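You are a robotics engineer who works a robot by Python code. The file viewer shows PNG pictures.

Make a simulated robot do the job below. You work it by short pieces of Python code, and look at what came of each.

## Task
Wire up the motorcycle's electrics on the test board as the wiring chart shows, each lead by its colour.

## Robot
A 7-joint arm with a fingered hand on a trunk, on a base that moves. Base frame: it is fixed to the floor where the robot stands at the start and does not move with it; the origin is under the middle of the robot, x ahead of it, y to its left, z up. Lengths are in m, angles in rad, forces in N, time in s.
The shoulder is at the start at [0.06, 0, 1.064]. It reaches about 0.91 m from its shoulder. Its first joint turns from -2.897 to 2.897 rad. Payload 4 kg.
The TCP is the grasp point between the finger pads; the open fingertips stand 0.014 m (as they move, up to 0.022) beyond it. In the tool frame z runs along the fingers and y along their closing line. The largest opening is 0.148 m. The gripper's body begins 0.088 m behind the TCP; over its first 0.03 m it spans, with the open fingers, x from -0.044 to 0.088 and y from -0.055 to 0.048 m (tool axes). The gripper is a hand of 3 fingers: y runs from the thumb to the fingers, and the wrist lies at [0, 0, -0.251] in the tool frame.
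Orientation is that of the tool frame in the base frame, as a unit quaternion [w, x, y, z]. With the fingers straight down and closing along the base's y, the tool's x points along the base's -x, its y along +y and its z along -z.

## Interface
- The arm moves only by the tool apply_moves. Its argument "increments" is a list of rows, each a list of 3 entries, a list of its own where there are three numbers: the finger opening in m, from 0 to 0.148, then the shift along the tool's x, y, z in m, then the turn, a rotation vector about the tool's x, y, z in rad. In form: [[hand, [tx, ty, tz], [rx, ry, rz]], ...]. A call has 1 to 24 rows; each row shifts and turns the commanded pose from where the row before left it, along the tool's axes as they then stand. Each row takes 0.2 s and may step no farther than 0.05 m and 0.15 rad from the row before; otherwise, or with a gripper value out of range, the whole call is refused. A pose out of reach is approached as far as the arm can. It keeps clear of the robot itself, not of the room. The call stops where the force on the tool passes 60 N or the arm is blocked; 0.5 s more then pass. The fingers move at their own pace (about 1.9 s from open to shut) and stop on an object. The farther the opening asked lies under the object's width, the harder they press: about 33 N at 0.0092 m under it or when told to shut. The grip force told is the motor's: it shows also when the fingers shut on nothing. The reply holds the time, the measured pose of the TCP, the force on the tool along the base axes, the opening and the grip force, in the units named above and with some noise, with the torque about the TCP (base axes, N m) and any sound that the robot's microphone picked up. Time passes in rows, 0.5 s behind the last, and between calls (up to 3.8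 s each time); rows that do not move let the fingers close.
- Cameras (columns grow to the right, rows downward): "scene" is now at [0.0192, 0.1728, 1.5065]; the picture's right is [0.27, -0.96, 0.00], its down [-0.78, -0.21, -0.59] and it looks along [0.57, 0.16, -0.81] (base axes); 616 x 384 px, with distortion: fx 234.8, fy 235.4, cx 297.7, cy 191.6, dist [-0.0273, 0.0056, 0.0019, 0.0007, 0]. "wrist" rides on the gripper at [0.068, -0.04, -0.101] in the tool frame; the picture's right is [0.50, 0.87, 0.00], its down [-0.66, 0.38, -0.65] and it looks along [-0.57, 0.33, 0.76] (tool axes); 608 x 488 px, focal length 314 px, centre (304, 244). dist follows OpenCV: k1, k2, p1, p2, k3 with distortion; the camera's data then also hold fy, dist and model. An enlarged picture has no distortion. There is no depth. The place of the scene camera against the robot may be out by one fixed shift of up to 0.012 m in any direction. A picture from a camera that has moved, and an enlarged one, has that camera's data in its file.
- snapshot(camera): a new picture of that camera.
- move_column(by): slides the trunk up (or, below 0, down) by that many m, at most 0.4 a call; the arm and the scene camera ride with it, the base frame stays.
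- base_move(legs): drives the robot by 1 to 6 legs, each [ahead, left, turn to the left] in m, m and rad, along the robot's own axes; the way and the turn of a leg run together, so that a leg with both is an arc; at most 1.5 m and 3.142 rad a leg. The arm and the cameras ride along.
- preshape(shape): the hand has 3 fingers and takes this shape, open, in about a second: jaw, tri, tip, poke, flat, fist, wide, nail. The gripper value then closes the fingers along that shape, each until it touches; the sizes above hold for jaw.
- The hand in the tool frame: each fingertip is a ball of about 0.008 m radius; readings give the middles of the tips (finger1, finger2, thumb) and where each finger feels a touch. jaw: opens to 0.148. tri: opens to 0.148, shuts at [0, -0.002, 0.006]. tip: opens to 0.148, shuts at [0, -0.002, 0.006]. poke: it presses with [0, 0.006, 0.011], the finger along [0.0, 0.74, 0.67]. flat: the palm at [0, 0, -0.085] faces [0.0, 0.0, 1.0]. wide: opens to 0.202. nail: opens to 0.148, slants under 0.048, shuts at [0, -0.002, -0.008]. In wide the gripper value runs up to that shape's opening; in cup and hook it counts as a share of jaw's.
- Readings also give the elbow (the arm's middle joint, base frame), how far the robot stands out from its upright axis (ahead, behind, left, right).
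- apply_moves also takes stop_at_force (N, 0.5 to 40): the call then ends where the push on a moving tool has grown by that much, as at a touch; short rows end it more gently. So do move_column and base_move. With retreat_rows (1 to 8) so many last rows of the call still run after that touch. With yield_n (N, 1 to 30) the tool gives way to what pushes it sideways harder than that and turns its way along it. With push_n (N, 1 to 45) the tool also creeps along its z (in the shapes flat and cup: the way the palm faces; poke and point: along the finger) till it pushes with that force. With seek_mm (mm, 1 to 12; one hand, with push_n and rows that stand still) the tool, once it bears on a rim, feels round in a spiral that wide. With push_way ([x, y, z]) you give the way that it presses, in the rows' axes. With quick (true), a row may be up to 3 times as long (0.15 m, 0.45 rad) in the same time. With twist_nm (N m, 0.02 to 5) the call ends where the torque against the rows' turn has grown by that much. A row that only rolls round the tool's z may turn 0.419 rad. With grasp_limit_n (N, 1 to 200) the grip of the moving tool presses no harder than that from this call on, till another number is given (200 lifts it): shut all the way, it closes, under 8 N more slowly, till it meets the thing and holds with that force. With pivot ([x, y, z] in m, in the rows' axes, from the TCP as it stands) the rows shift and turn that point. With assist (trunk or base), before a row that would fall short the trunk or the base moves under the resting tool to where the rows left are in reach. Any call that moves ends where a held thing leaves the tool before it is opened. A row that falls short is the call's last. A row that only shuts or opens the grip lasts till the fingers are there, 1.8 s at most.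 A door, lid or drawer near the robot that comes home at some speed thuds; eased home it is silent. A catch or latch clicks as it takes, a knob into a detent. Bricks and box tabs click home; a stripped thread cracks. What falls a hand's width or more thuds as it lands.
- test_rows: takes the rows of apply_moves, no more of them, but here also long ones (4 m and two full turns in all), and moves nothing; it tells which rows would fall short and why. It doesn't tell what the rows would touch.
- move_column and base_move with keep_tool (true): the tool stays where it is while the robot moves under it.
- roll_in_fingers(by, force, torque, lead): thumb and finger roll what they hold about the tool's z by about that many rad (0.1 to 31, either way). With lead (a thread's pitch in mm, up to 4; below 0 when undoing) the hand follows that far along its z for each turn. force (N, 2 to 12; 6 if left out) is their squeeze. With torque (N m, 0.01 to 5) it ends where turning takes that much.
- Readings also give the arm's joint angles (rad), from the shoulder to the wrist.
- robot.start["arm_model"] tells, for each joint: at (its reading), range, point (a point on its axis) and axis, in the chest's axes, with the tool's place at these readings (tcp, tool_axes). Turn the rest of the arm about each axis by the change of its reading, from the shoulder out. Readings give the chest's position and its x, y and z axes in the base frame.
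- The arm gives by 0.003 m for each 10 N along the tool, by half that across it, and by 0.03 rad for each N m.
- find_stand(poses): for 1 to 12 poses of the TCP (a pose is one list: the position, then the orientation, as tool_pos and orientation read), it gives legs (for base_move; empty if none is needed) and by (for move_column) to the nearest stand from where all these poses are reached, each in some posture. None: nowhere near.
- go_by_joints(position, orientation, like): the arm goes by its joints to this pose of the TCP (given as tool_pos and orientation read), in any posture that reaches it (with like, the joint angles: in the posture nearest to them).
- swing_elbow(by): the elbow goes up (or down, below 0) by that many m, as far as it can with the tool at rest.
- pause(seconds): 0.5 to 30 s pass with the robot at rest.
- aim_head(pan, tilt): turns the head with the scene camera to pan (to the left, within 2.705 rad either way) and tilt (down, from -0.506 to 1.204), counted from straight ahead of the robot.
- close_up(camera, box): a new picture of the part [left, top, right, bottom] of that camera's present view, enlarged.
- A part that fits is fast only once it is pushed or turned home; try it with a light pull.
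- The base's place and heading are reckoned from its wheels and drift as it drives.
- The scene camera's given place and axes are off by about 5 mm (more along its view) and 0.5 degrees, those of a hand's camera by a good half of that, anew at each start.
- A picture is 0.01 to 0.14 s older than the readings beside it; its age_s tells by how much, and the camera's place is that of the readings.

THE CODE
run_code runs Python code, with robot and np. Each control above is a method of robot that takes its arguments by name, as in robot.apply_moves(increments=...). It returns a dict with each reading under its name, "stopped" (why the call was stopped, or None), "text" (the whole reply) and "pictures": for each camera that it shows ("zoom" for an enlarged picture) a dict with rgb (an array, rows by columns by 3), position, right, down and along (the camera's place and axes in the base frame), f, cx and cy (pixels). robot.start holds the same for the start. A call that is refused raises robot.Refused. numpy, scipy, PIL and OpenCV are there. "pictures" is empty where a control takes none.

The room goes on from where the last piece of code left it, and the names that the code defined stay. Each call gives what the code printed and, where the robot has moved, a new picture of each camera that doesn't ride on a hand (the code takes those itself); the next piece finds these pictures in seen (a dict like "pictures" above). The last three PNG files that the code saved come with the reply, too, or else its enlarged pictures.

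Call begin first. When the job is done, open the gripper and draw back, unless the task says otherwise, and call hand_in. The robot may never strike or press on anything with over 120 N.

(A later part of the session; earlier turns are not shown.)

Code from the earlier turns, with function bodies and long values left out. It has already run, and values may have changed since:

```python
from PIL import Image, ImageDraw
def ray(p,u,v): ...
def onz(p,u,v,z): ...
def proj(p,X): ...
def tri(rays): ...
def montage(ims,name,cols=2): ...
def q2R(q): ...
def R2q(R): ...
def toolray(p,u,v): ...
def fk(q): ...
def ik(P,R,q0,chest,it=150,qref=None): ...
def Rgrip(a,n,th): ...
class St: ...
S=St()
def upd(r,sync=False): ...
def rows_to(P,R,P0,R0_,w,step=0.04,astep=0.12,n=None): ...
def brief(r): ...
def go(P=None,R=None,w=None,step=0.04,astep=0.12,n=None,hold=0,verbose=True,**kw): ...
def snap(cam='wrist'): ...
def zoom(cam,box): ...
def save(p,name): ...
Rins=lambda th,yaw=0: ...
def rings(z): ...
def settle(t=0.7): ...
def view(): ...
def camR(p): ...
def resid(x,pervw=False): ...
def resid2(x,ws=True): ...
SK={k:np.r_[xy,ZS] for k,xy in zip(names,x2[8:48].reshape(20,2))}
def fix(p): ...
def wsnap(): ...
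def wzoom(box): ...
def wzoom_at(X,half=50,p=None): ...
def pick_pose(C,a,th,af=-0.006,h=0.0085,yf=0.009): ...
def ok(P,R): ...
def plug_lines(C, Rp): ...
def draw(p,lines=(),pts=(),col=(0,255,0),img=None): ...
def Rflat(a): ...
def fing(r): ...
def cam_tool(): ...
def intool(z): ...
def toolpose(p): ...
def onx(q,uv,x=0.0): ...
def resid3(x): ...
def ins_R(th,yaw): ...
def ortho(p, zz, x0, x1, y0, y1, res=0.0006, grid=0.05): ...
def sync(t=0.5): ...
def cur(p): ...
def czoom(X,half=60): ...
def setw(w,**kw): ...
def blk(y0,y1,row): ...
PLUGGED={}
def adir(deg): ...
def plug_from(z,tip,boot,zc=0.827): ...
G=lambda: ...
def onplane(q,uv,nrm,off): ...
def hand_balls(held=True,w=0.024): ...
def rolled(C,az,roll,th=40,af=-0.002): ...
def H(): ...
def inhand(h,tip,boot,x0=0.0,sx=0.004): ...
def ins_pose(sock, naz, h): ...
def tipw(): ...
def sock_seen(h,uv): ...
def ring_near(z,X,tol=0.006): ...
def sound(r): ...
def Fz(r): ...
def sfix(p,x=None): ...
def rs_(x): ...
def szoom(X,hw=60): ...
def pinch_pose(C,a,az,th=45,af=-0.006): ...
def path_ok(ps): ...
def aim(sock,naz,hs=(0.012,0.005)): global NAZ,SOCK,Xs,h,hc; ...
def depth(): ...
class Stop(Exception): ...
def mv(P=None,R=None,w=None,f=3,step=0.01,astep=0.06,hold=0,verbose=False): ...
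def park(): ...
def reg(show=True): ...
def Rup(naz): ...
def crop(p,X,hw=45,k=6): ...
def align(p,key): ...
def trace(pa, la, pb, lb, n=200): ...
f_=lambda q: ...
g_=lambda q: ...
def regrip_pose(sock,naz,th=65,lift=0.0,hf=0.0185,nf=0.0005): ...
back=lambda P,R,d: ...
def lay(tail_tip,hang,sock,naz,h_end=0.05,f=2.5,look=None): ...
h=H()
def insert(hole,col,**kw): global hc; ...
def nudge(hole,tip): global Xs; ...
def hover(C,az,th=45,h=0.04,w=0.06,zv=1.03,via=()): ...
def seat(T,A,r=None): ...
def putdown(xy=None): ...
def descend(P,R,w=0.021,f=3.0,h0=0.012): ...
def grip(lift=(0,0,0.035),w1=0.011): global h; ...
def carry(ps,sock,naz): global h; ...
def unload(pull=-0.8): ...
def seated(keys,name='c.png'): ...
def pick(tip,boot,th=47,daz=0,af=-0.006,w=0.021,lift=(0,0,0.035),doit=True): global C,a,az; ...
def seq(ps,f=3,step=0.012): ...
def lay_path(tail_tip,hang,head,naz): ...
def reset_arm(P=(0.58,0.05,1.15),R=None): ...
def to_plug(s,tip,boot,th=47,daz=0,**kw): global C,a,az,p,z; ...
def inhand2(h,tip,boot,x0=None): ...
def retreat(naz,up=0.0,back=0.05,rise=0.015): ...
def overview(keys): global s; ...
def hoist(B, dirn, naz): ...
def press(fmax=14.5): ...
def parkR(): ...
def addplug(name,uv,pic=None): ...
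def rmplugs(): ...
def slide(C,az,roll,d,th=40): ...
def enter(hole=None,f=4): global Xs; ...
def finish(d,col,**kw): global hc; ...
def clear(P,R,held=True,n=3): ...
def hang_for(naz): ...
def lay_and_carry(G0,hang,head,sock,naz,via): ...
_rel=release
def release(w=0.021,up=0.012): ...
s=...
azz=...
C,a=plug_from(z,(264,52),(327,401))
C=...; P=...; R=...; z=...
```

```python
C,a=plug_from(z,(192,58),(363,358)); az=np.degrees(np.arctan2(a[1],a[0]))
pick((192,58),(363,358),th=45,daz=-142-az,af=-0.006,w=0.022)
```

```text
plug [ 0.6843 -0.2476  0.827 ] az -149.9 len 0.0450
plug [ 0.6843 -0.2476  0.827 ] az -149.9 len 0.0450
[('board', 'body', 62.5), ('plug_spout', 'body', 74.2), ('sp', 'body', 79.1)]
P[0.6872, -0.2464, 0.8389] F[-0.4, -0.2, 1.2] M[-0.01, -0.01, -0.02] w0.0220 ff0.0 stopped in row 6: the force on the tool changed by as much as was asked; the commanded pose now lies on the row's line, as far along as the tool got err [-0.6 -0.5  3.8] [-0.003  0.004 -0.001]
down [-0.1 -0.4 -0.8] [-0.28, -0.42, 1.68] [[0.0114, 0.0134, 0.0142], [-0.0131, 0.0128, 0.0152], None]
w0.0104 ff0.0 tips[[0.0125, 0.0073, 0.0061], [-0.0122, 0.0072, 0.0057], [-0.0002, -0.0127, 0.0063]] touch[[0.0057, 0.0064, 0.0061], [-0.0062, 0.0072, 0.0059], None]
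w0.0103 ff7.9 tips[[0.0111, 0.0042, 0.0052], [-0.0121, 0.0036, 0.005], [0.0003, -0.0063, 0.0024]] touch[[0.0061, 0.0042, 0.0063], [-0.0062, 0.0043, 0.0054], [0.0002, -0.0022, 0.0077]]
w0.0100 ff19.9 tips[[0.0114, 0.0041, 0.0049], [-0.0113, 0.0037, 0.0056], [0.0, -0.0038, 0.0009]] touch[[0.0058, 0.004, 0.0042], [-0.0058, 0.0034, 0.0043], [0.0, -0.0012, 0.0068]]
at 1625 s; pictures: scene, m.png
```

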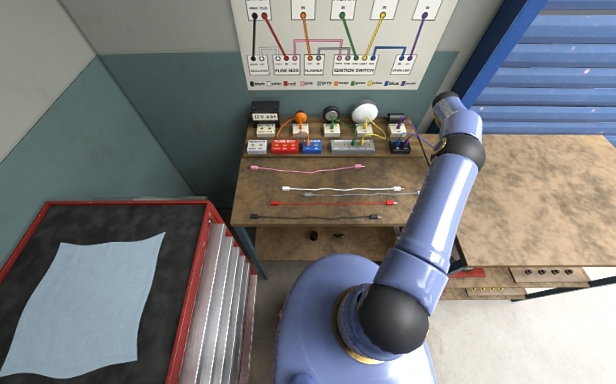

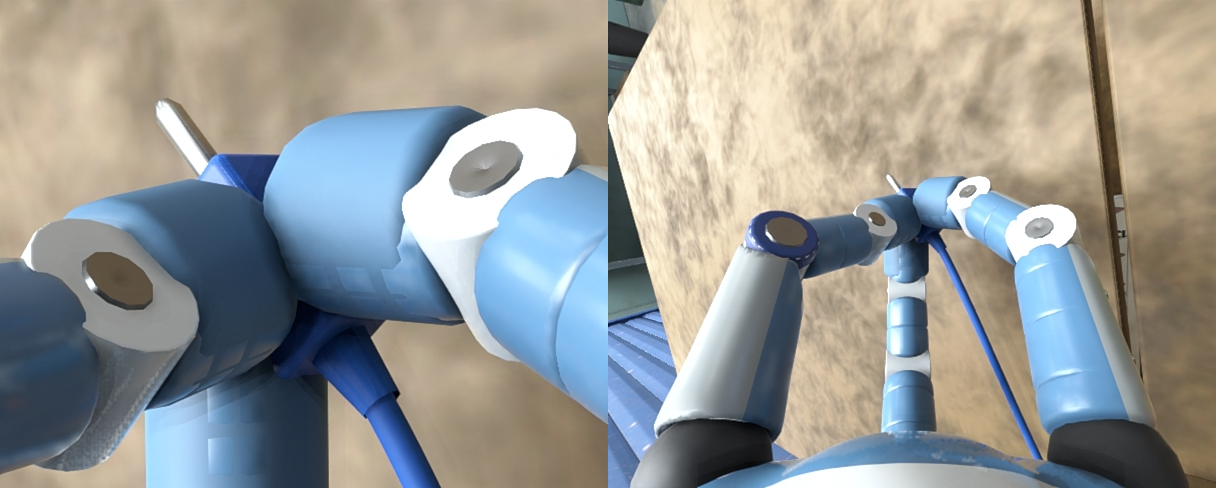

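```python
T,A=inhand2(h,(160,102),(382,406))
carry([ins_pose([0.71,-0.20,0.95],220,0),ins_pose([0.79,-0.09,1.06],222,0),ins_pose([0.86,0.02,1.04],222,0),ins_pose([0.86,0.04,0.96],222,0)],'run',222)
```

```text
tip [ 0.0017 -0.013   0.0307] axis [ 0.054  -0.6502  0.7579] len 0.0456 theta 49.4 skew 3.1 finger behind front 0.0173
f1 behind front 16.1  n 4.9 | f2 behind front 16.6  n 3.3 | th behind front 13.6  n 11.4 | 
clear [('ign', 'th0', 6.5), ('plug_light', 'f10', 11.4), ('board', 'th1', 26.8)]
[1.086, 0.962, 0.988, 1.59, -0.18, 0.581, -1.164]
at 1652 s; pictures: scene, m.png
```

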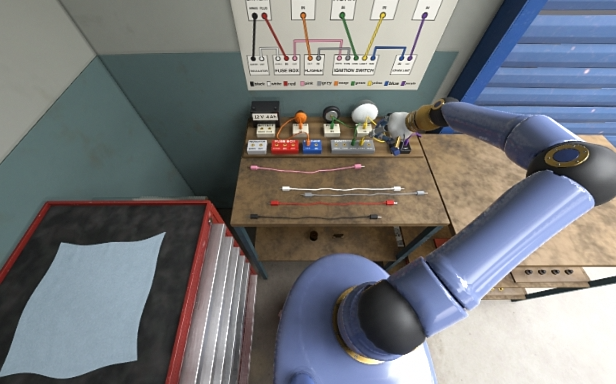

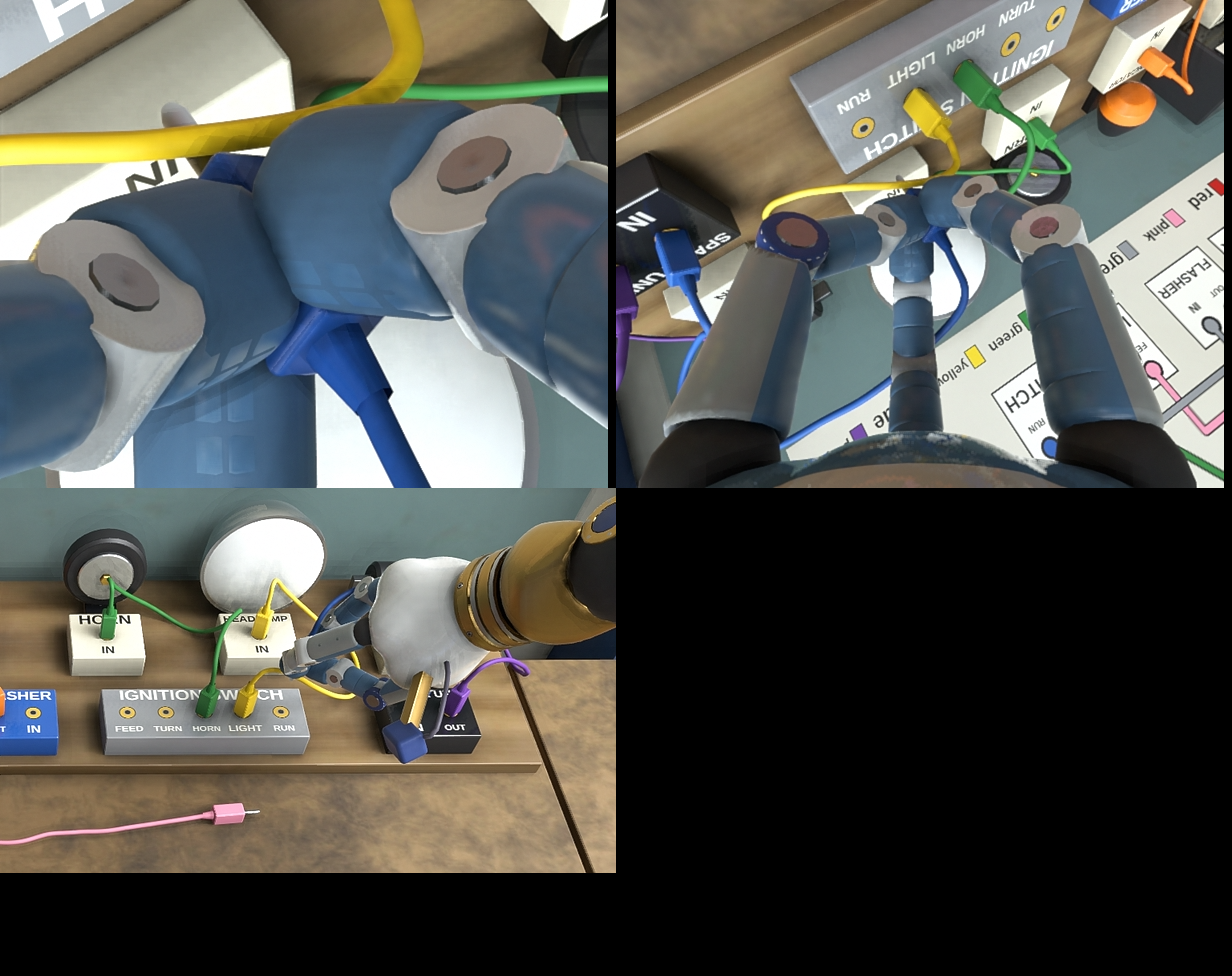

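```python
try:
    X=SK['run']
    seq([ins_pose(X+[0.008,0,0],222,0.04),ins_pose(X+[0.008,0,0],222,0.075),ins_pose(X+[-0.04,-0.01,0],222,0.075),ins_pose(X+[-0.04,-0.01,0],222,0.014),ins_pose(X+[0.014,-0.004,0],222,0.014),ins_pose(X,222,0.014)],f=2,step=0.006)
except Stop as e: print('STOP',e)
p=sync(); h=H(); s=szoom(SK['run']+[0,0,0.04],45); montage([h['rgb'],p['rgb'],s['rgb']],'m.png')
```

```text
at 1664 s; pictures: scene, m.png
```

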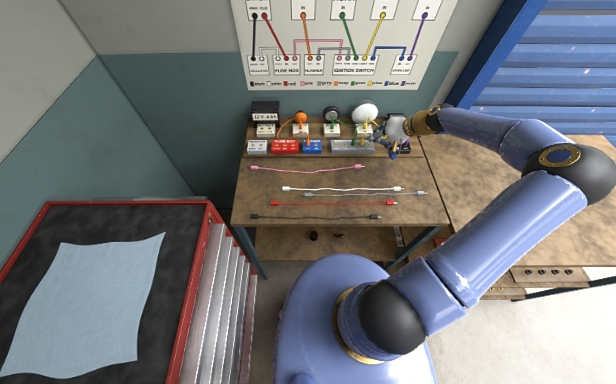

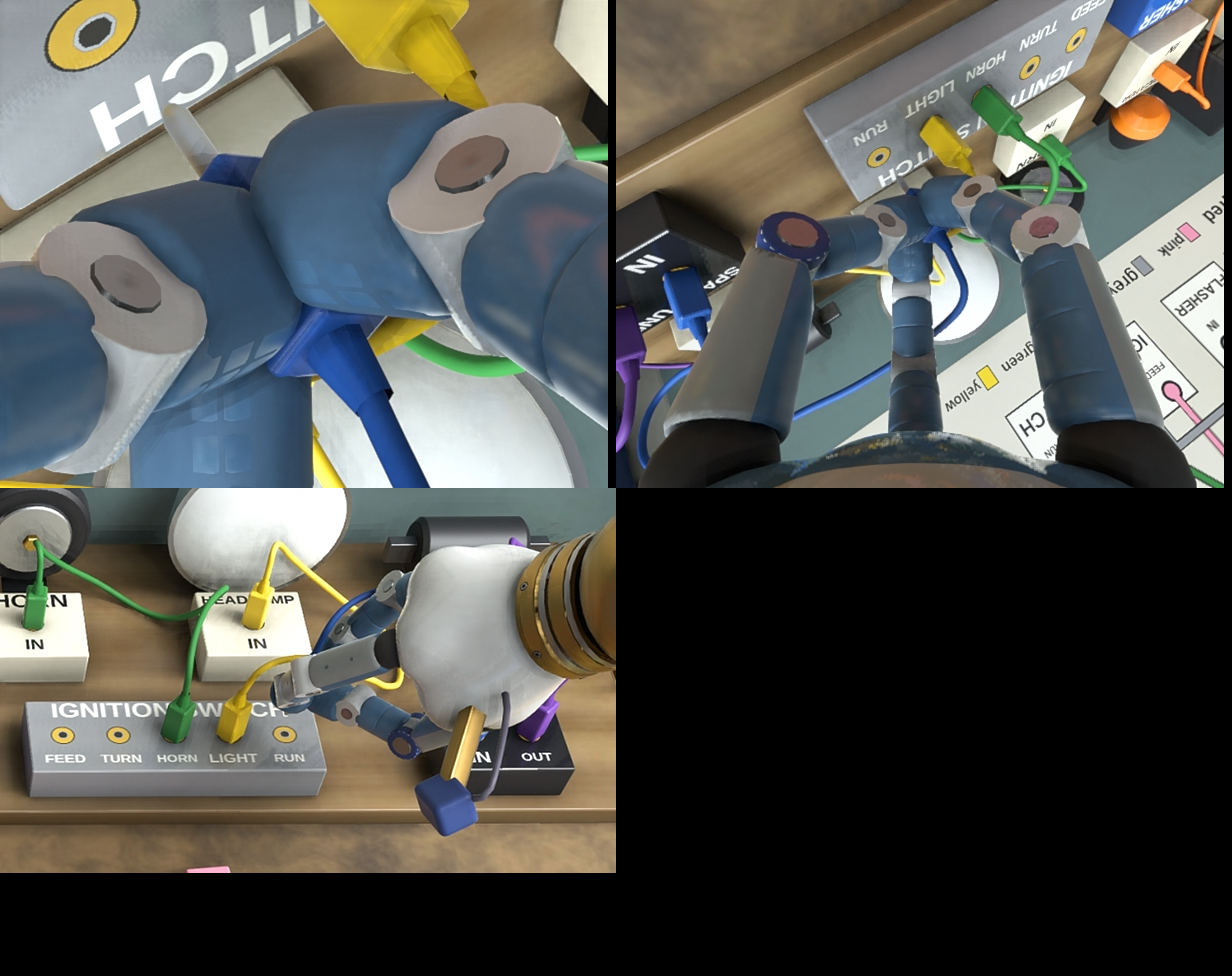

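```python
T,A=inhand2(h,(167,106),(373,404))
aim('run',222)
```

```text
tip [ 0.0008 -0.0117  0.0323] axis [ 0.0328 -0.595   0.803 ] len 0.0456 theta 53.5 skew 1.9 finger behind front 0.0179
f1 behind front 15.6  n 6.0 | f2 behind front 17.4  n 6.0 | th behind front 15.3  n 11.2 | 
h 0.012 ring [0.5 0.2 0. ] tip-ring [ 0.5  0.4 12. ]
h 0.005 ring [ 0.3 -0.1  0. ] tip-ring [-0.1 -1.   4.7]
tip-ring [ 0.2 -0.8  5.4] [ 0.0038 -0.0003 -1.    ]
at 1668 s; pictures: scene, m.png
```

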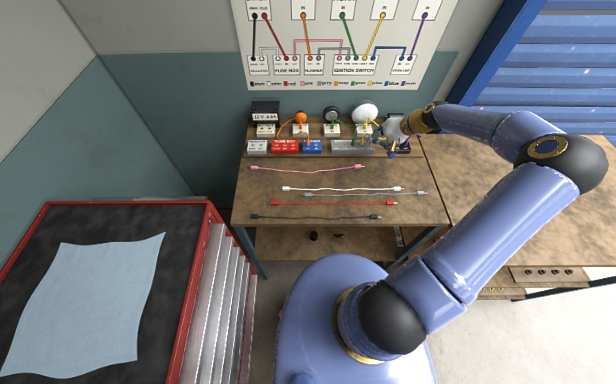

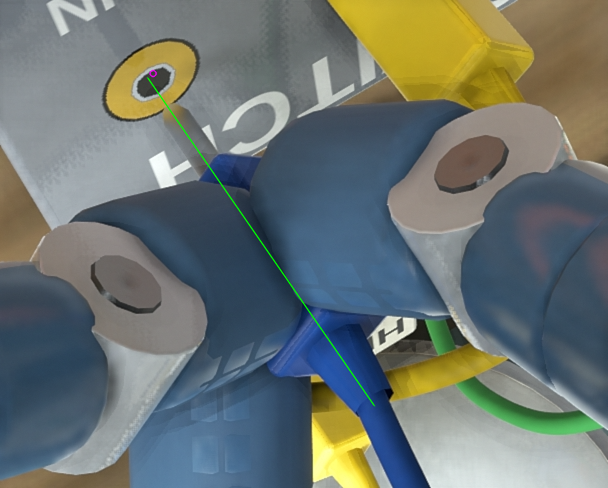

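```python
try:
    finish(enter((153,81)),'blue')
except Stop as e:
    print('STOP',e)
```

```text
shift [ 0.9  0.5 -5.2]
enter depth 4.0 [-1.43, -0.94, 3.29] []
6.8:3.1 8.4:4.4 8.3:5.8 9.5:8.3 10.0:8.8 10.2:10.7 12.7:8.0(heard: snap) 14.4:8.8 14.7:12.6 [-2.94, -2.2, 12.57]
pull: depth 13.3 [0.49, -0.31, -1.25] []
open 0.0208 [2.3, 1.4, 7.1] [None, None, [0.0046, -0.0179, 0.0133]] []
[]
at 1690 s; pictures: scene, m.png
```

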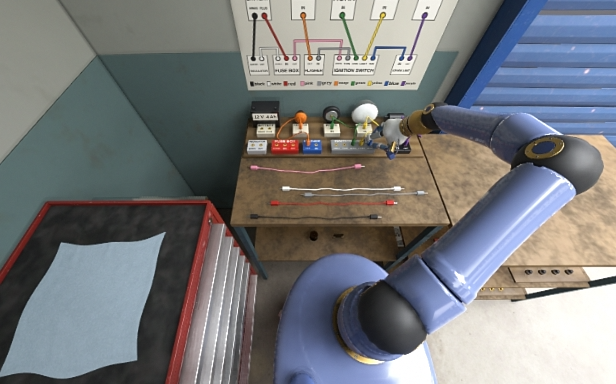

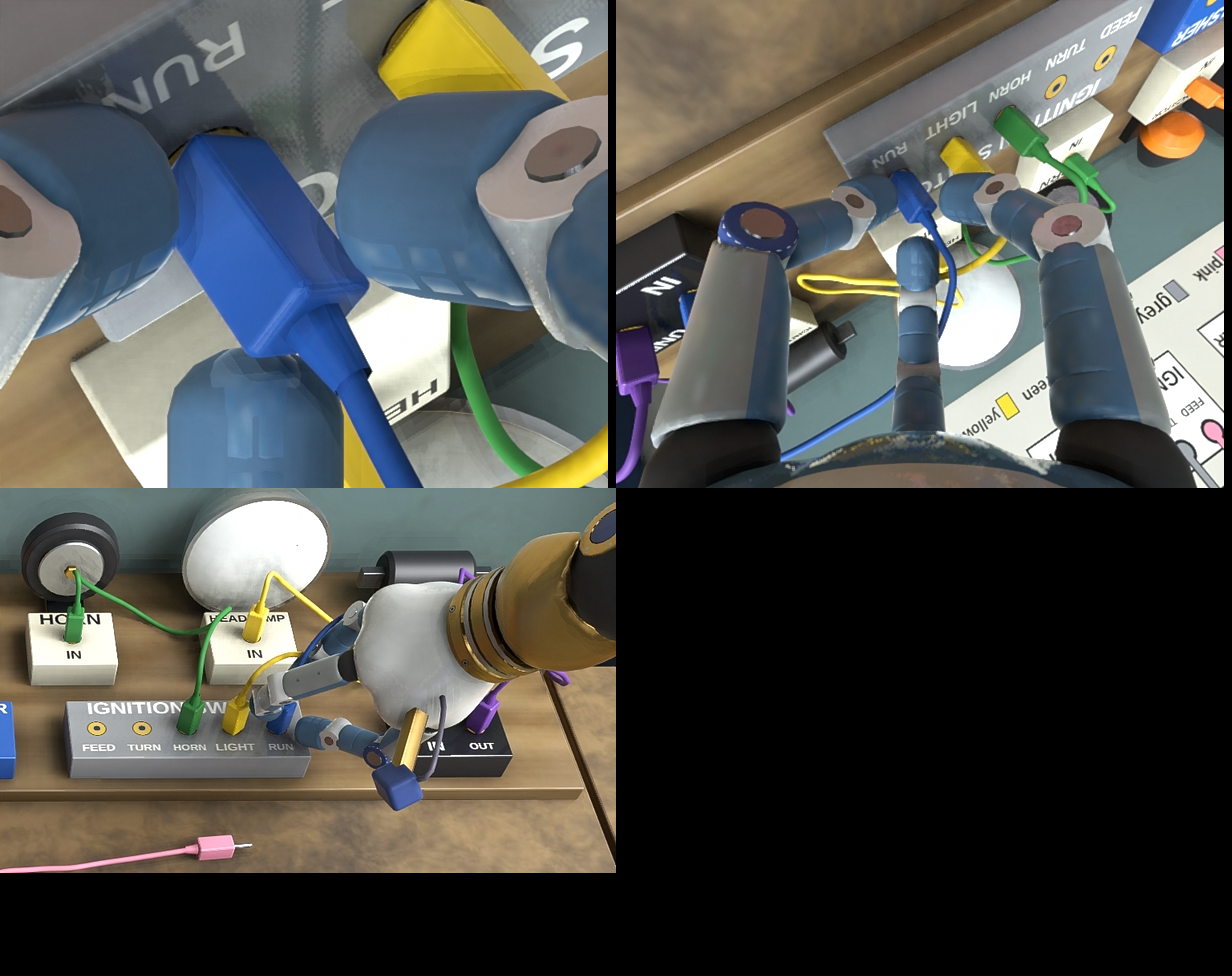

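```python
import inspect
try:
    retreat(222,rise=0.003)
except Stop as e:
    print('STOP',e)
```

```text
at 1698 s; pictures: scene
```

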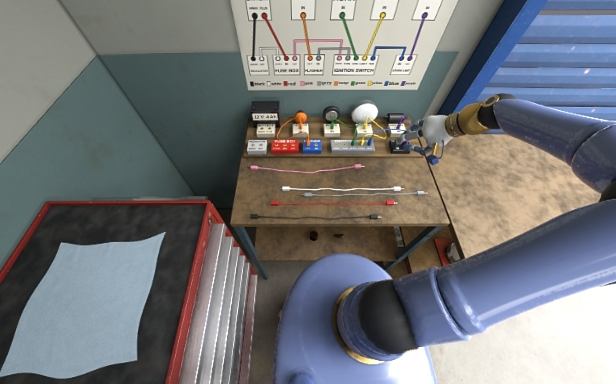

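```python
w_=robot.snapshot(camera='wrist')
z_=szoom([0.85,-0.03,0.9],0.18)
print(type(z_), w_['text'][:600])
from PIL import Image
Image.fromarray(w_['pictures']['wrist']['rgb']).save('a.png')
Image.fromarray(z_['rgb']).save('b.png')
```

```text
Traceback (most recent call last):
  File "code151", line 2, in <module>
    z_=szoom([0.85,-0.03,0.9],0.18)
  File "code48", line 17, in szoom
    return sfix(zoom('scene',[u-hw,v-hh,u+hw,v+hh]))
                ~~~~^^^^^^^^^^^^^^^^^^^^^^^^^^^^^^^
  File "code12", line 35, in zoom
    return robot.close_up(camera=cam,box=[int(round(b)) for b in box])['pictures']['zoom']
           ~~~~~~~~~~~~~~^^^^^^^^^^^^^^^^^^^^^^^^^^^^^^^^^^^^^^^^^^^^^
Refused: the box must be [left, top, right, bottom]
at 1698 s; pictures: none, as the robot has not moved
```

```python
z_=szoom([0.85,-0.03,0.9],55)
Image.fromarray(w_['pictures']['wrist']['rgb']).save('a.png')
Image.fromarray(z_['rgb']).save('b.png')
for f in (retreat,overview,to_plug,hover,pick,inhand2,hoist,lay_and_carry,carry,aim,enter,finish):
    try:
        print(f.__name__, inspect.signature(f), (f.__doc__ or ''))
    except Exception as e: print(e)
```

```text
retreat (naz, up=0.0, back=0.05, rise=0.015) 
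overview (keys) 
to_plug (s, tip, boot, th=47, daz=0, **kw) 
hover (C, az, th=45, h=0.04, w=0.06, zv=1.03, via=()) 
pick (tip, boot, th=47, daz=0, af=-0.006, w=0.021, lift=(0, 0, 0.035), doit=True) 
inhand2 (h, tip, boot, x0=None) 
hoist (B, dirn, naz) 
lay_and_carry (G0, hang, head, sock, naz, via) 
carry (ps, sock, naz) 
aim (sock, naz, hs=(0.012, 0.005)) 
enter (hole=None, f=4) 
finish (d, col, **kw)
at 1698 s; pictures: a.png, b.png
```

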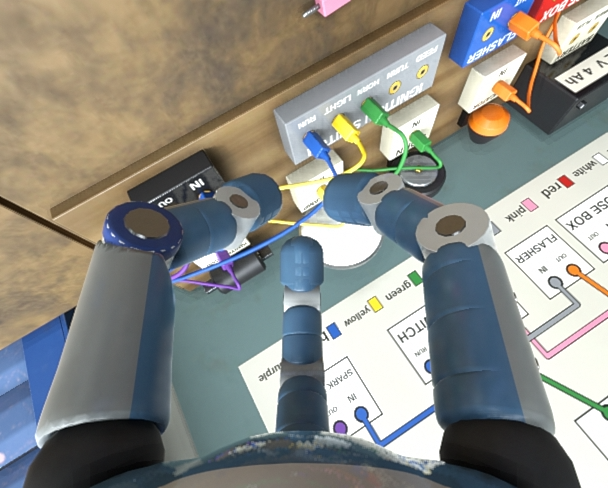

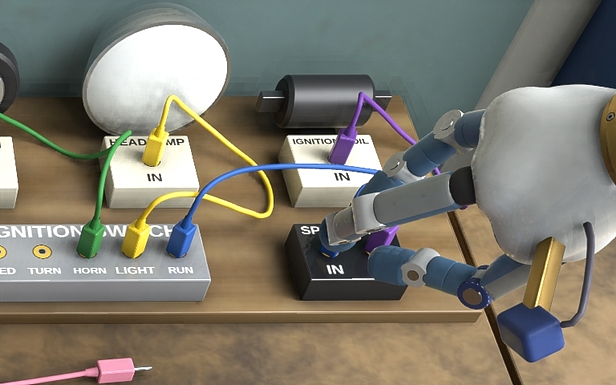

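```python
try:
    overview(['spin','run','spout','light'])
except Stop as e:
    print('STOP',e)
print(PLUGGED)
```

```text
[1.747, 0.469, 1.279, 1.541, -0.108, 1.408, -1.44]
None [0.852, 0.199, -0.099, 1.513, 0.347, 1.55, -1.929]
{'ind': 'orange', 'flout': 'orange', 'head': 'yellow', 'light': 'yellow', 'coil': 'purple', 'spout': 'purple', 'horn': 'green', 'ihorn': 'green', 'spin': 'blue', 'run': 'blue'}
at 1710 s; pictures: scene, c.png, s.png
```

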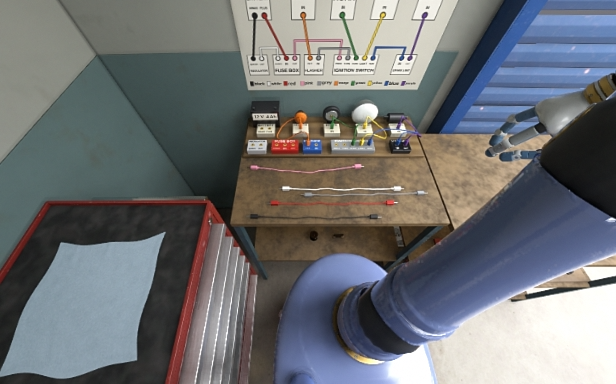

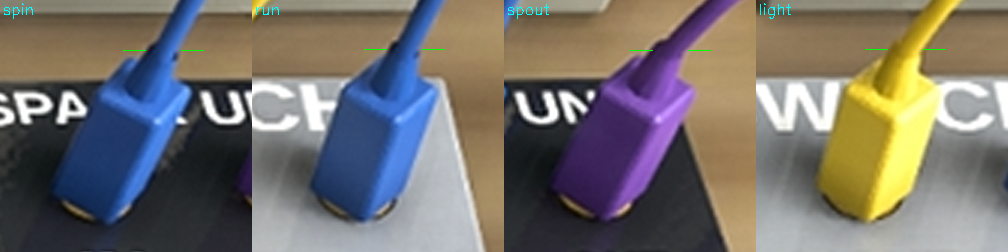

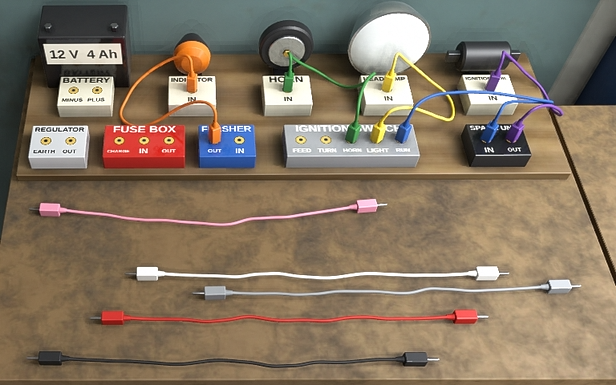

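```python
rmplugs()
addplug('whiteR',(487,273))
to_plug(s,(583,286),(541,287),th=47)
print(C,az)
```

```text
whiteR [ 0.6629 -0.0297  0.828 ]
plug [ 0.6455 -0.107   0.827 ] az -88.2 len 0.0473
clear [('t_whiteR', 'f21', 44.3), ('board', 'f21', 114.6), ('sp', 'f21', 120.1)] [('t_whiteR', 'f21', 17.1), ('board', 'f21', 108.7), ('sp', 'f21', 120.7)]
[0.185, 0.578, -0.009, 2.094, -1.335, 0.82, -0.644]
[ 0.6455 -0.107   0.827 ] -88.2483550017746
at 1723 s; pictures: scene, m.png
```

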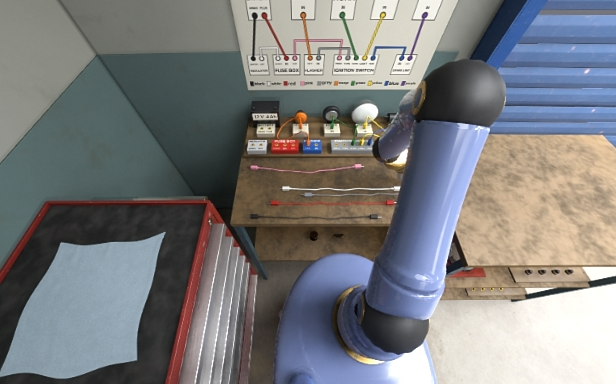

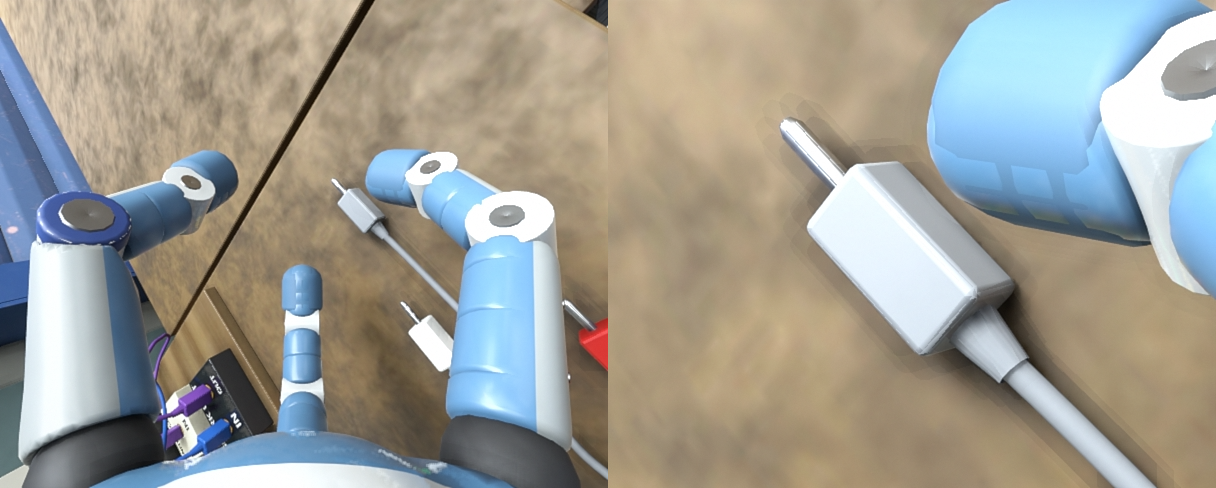

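```python
pick((786-608,122),(1015-608,371),af=-0.0065)
```

```text
plug [ 0.647 -0.106  0.827] az -88.6 len 0.0453
[('t_whiteR', 'f21', 17.8), ('board', 'f21', 107.0), ('sp', 'f21', 119.0)]
P[0.6472, -0.1005, 0.8391] F[-0.8, -0.4, 1.1] M[0.0, 0.0, 0.01] w0.0214 ff0.0 stopped in row 6: the force on the tool changed by as much as was asked; the commanded pose now lies on the row's line, as far along as the tool got err [0.3 0.7 3.9] [-0.003 -0.005 -0.004]
down [ 0.7  0.9 -0.5] [0.29, -0.16, 0.65] [None, [-0.0131, 0.0132, 0.0148], None]
w0.0106 ff0.0 tips[[0.0127, 0.0068, 0.006], [-0.0135, 0.007, 0.006], [-0.0002, -0.0126, 0.0059]] touch[[0.0053, 0.0074, 0.0056], [-0.0064, 0.0068, 0.0062], None]
w0.0100 ff8.3 tips[[0.0102, 0.003, 0.0052], [-0.0126, 0.003, 0.0053], [0.0003, -0.0074, 0.0036]] touch[[0.0047, 0.0027, 0.0046], [-0.007, 0.0044, 0.0046], [0.0001, -0.0019, 0.0074]]
w0.0099 ff19.9 tips[[0.0107, 0.0034, 0.0051], [-0.0115, 0.0039, 0.0053], [-0.0009, -0.0042, 0.0012]] touch[[0.0056, 0.0038, 0.0049], [-0.0079, 0.0041, 0.0053], [0.0007, -0.0003, 0.0054]]
at 1738 s; pictures: scene, m.png
```

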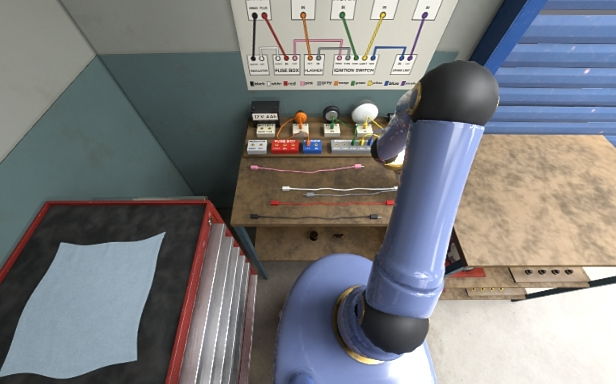

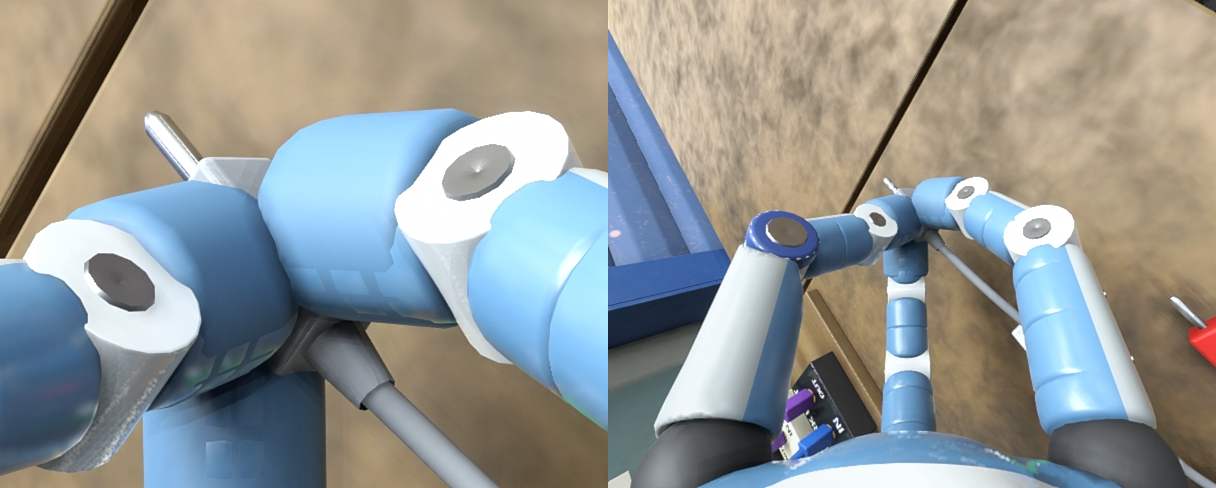

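```python
rmplugs()
T,A=inhand2(h,(152,117),(378,396))
try:
    seq(hoist([0.637,0.277],[0,-1,0],262))
    seq([ins_pose([0.66,0.12,1.19],215,0),ins_pose([0.675,0.05,1.19],138,0)],step=0.02)
except Stop as e: print('STOP',e)
robot.pause(seconds=2); p=sync(); s=szoom(tipw()+[0,0,-0.22],80); print(S.r['joint angles'],S.r['elbow'])
save(s,'m.png')
```

```text
tip [-0.0013 -0.0126  0.0321] axis [-0.0284 -0.6206  0.7836] len 0.0456 theta 51.6 skew -1.6 finger behind front 0.0182
f1 behind front 17.5  n 4.2 | f2 behind front 17.0  n 4.5 | th behind front 15.5  n 13.0 | 
[1.829, -0.867, 0.92, 1.812, 0.785, 1.204, -0.105] [0.3426, 0.3799, 1.296]
at 1777 s; pictures: scene, m.png
```

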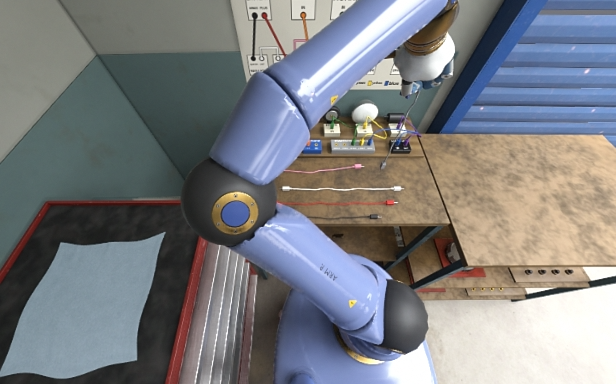

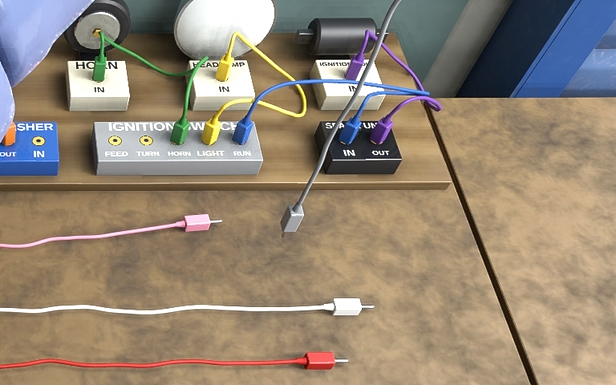

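```python
Xh=onz(s,283,238,tipw()[2]-0.306); hang=Xh-tipw(); print(hang)
lay_and_carry([0.70,-0.005],hang,50,'turn',138,[-0.05,-0.02])
```

```text
[ 0.0231 -0.0135 -0.306 ]
clear [('ign', 'th0', 8.0), ('plug_ihorn', 'f20', 11.2), ('board', 'th0', 28.8)]
[2.089, -1.229, 1.707, 1.745, 1.157, 0.717, 0.195]
at 1801 s; pictures: scene, m.png
```

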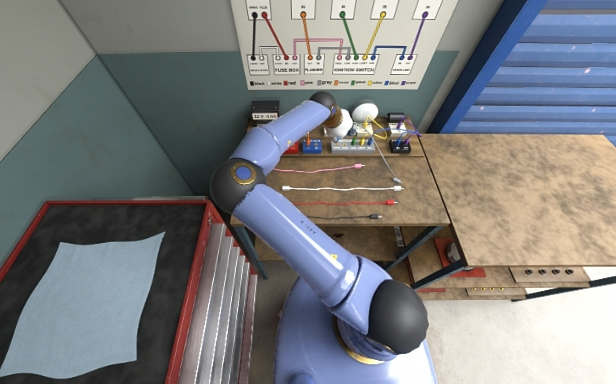

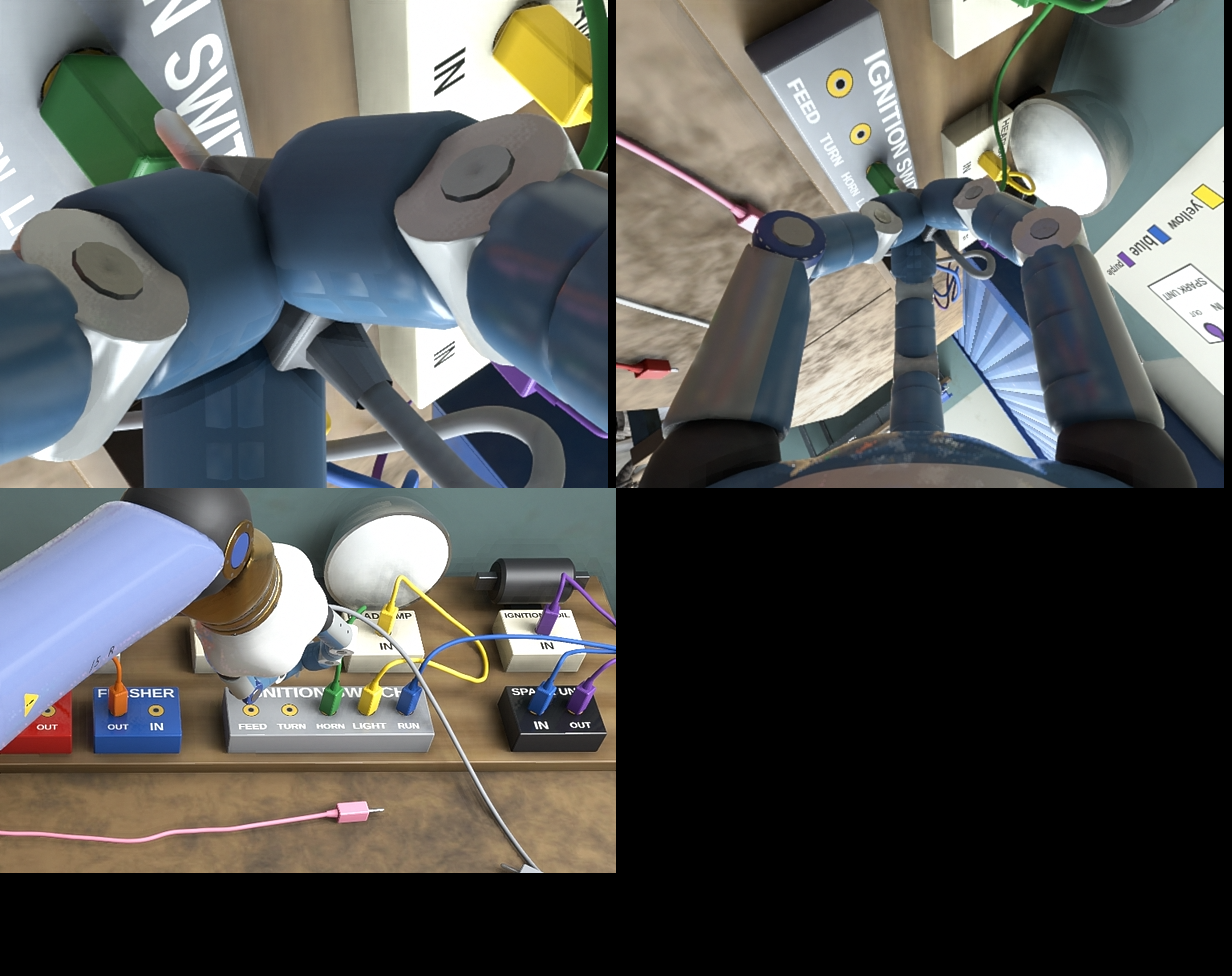

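```python
T,A=inhand2(h,(163,114),(376,396))
aim('turn',138)
```

```text
tip [-0.0007 -0.0115  0.0329] axis [-0.0192 -0.5869  0.8094] len 0.0456 theta 54.1 skew -1.1 finger behind front 0.0183
f1 behind front 18.9  n 5.5 | f2 behind front 18.6  n 5.0 | th behind front 14.2  n 12.9 | 
h 0.012 ring [-0.1 -1.4  0. ] tip-ring [ 0.2  1.1 11.6]
h 0.005 ring [ 0.7 -0.3  0. ] tip-ring [ 0.2 -0.8  3.7]
tip-ring [-1.4 -0.4  5.3] [ 0.0014 -0.0057 -1.    ]
at 1806 s; pictures: scene, m.png
```

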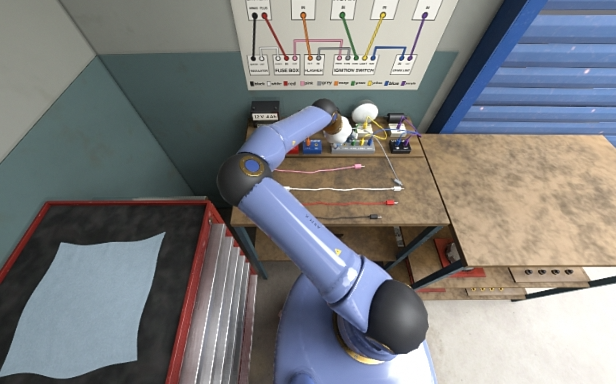

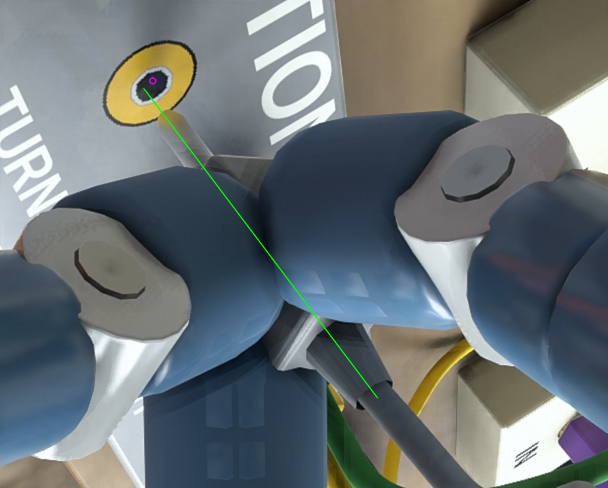

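```python
try:
    finish(enter((151,85)),'grey')
except Stop as e:
    print('STOP',e)
```

```text
shift [ 1.  -0.  -5.1]
enter depth 2.7 [-0.3, 0.32, 3.98] []
6.0:2.9 6.3:4.0 7.4:5.7 8.4:7.0 8.9:8.1 10.5:9.7 10.9:10.7 13.8:8.6(heard: snap) 14.0:9.7 15.2:13.6 [-0.3, 0.91, 13.62]
pull: depth 13.0 [0.23, -0.55, -1.0] []
open 0.0204 [0.83, -0.79, 4.53] [None, None, [-0.0038, -0.0177, 0.0148]] []
[]
at 1836 s; pictures: scene, m.png
```

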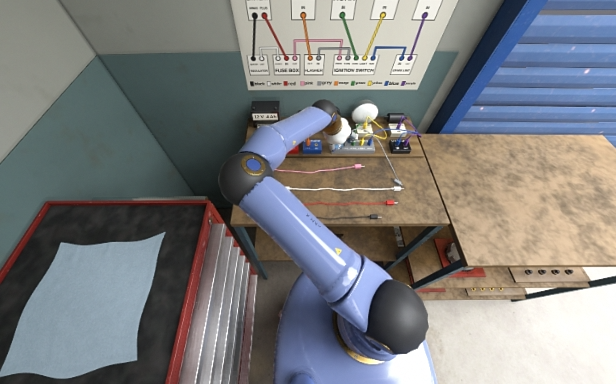

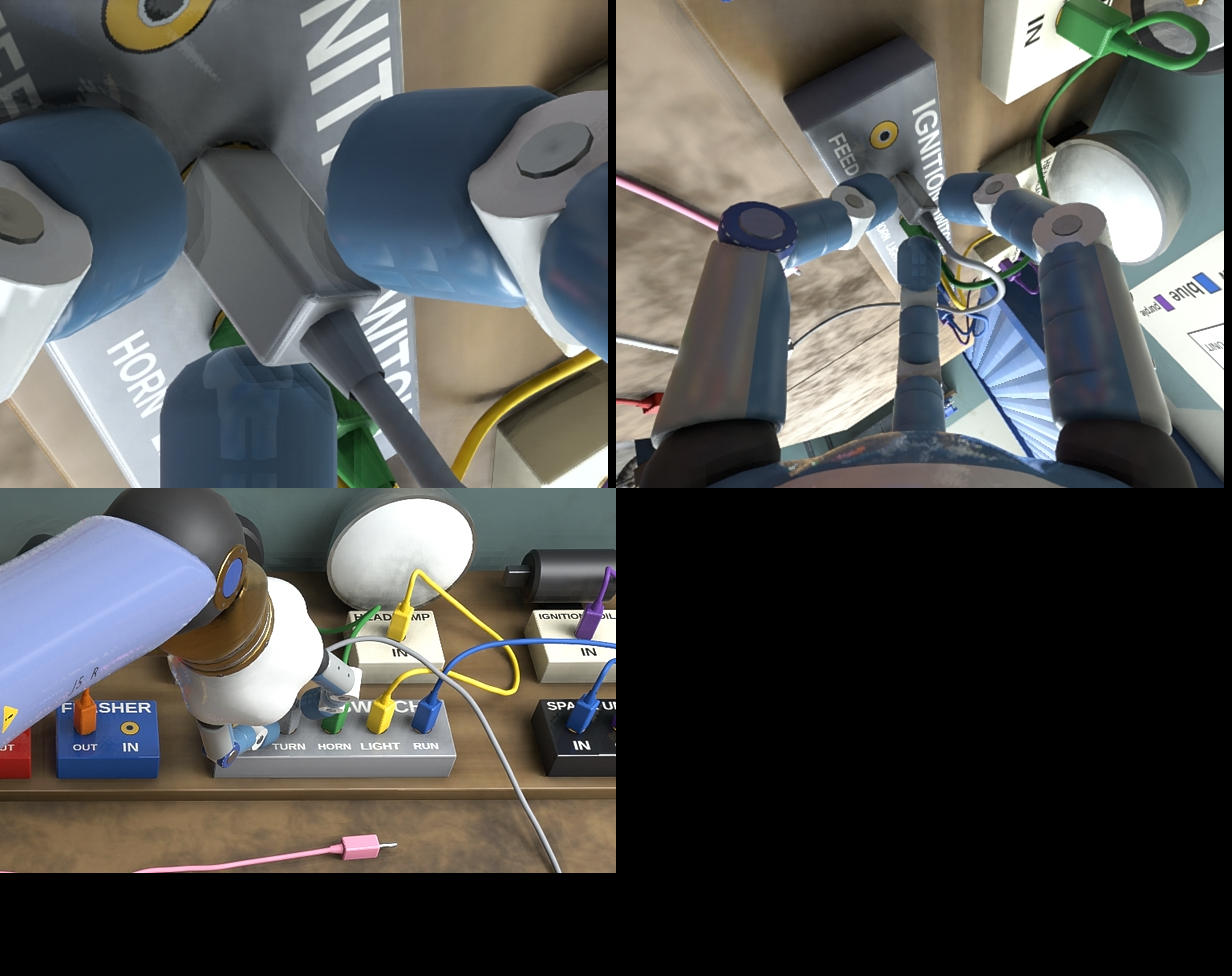

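```python
try:
    retreat(140,rise=0.003)
    p=sync()
    mv([0.66,0.12,1.15],Rins(75,10),step=0.03,astep=0.1,f=3); reset_arm((0.56,-0.12,1.14),Rins(70,55))
    s=szoom([0.74,0.05,0.85],55); montage([p['rgb'],s['rgb']],'m.png')
except Stop as e: print('STOP',e)
```

```text
None [0.887, 0.199, -0.058, 1.515, 0.342, 1.546, -1.922]
at 1856 s; pictures: scene, m.png
```

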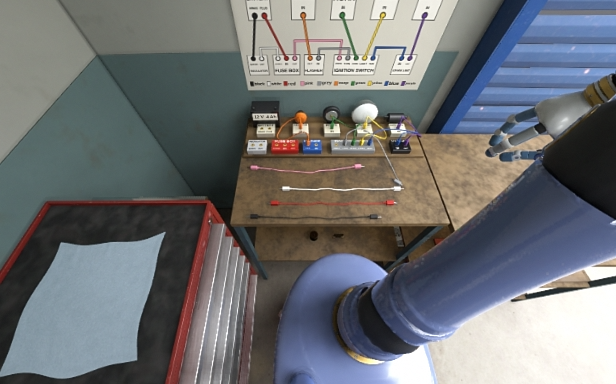

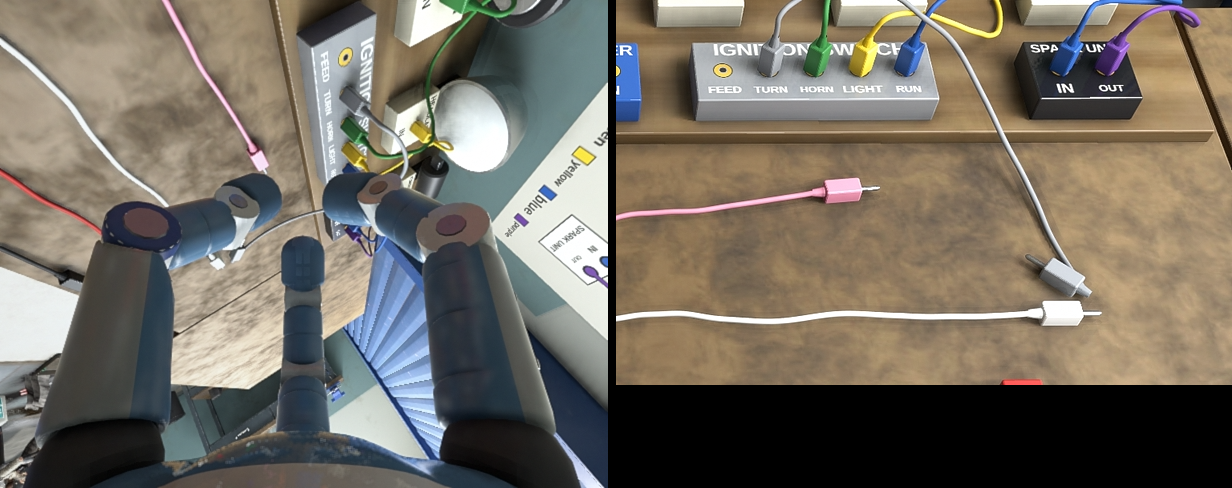

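```python
s=szoom([0.685,-0.03,0.83],20); save(s,'s.png')
```

```text
at 1856 s; pictures: s.png
```

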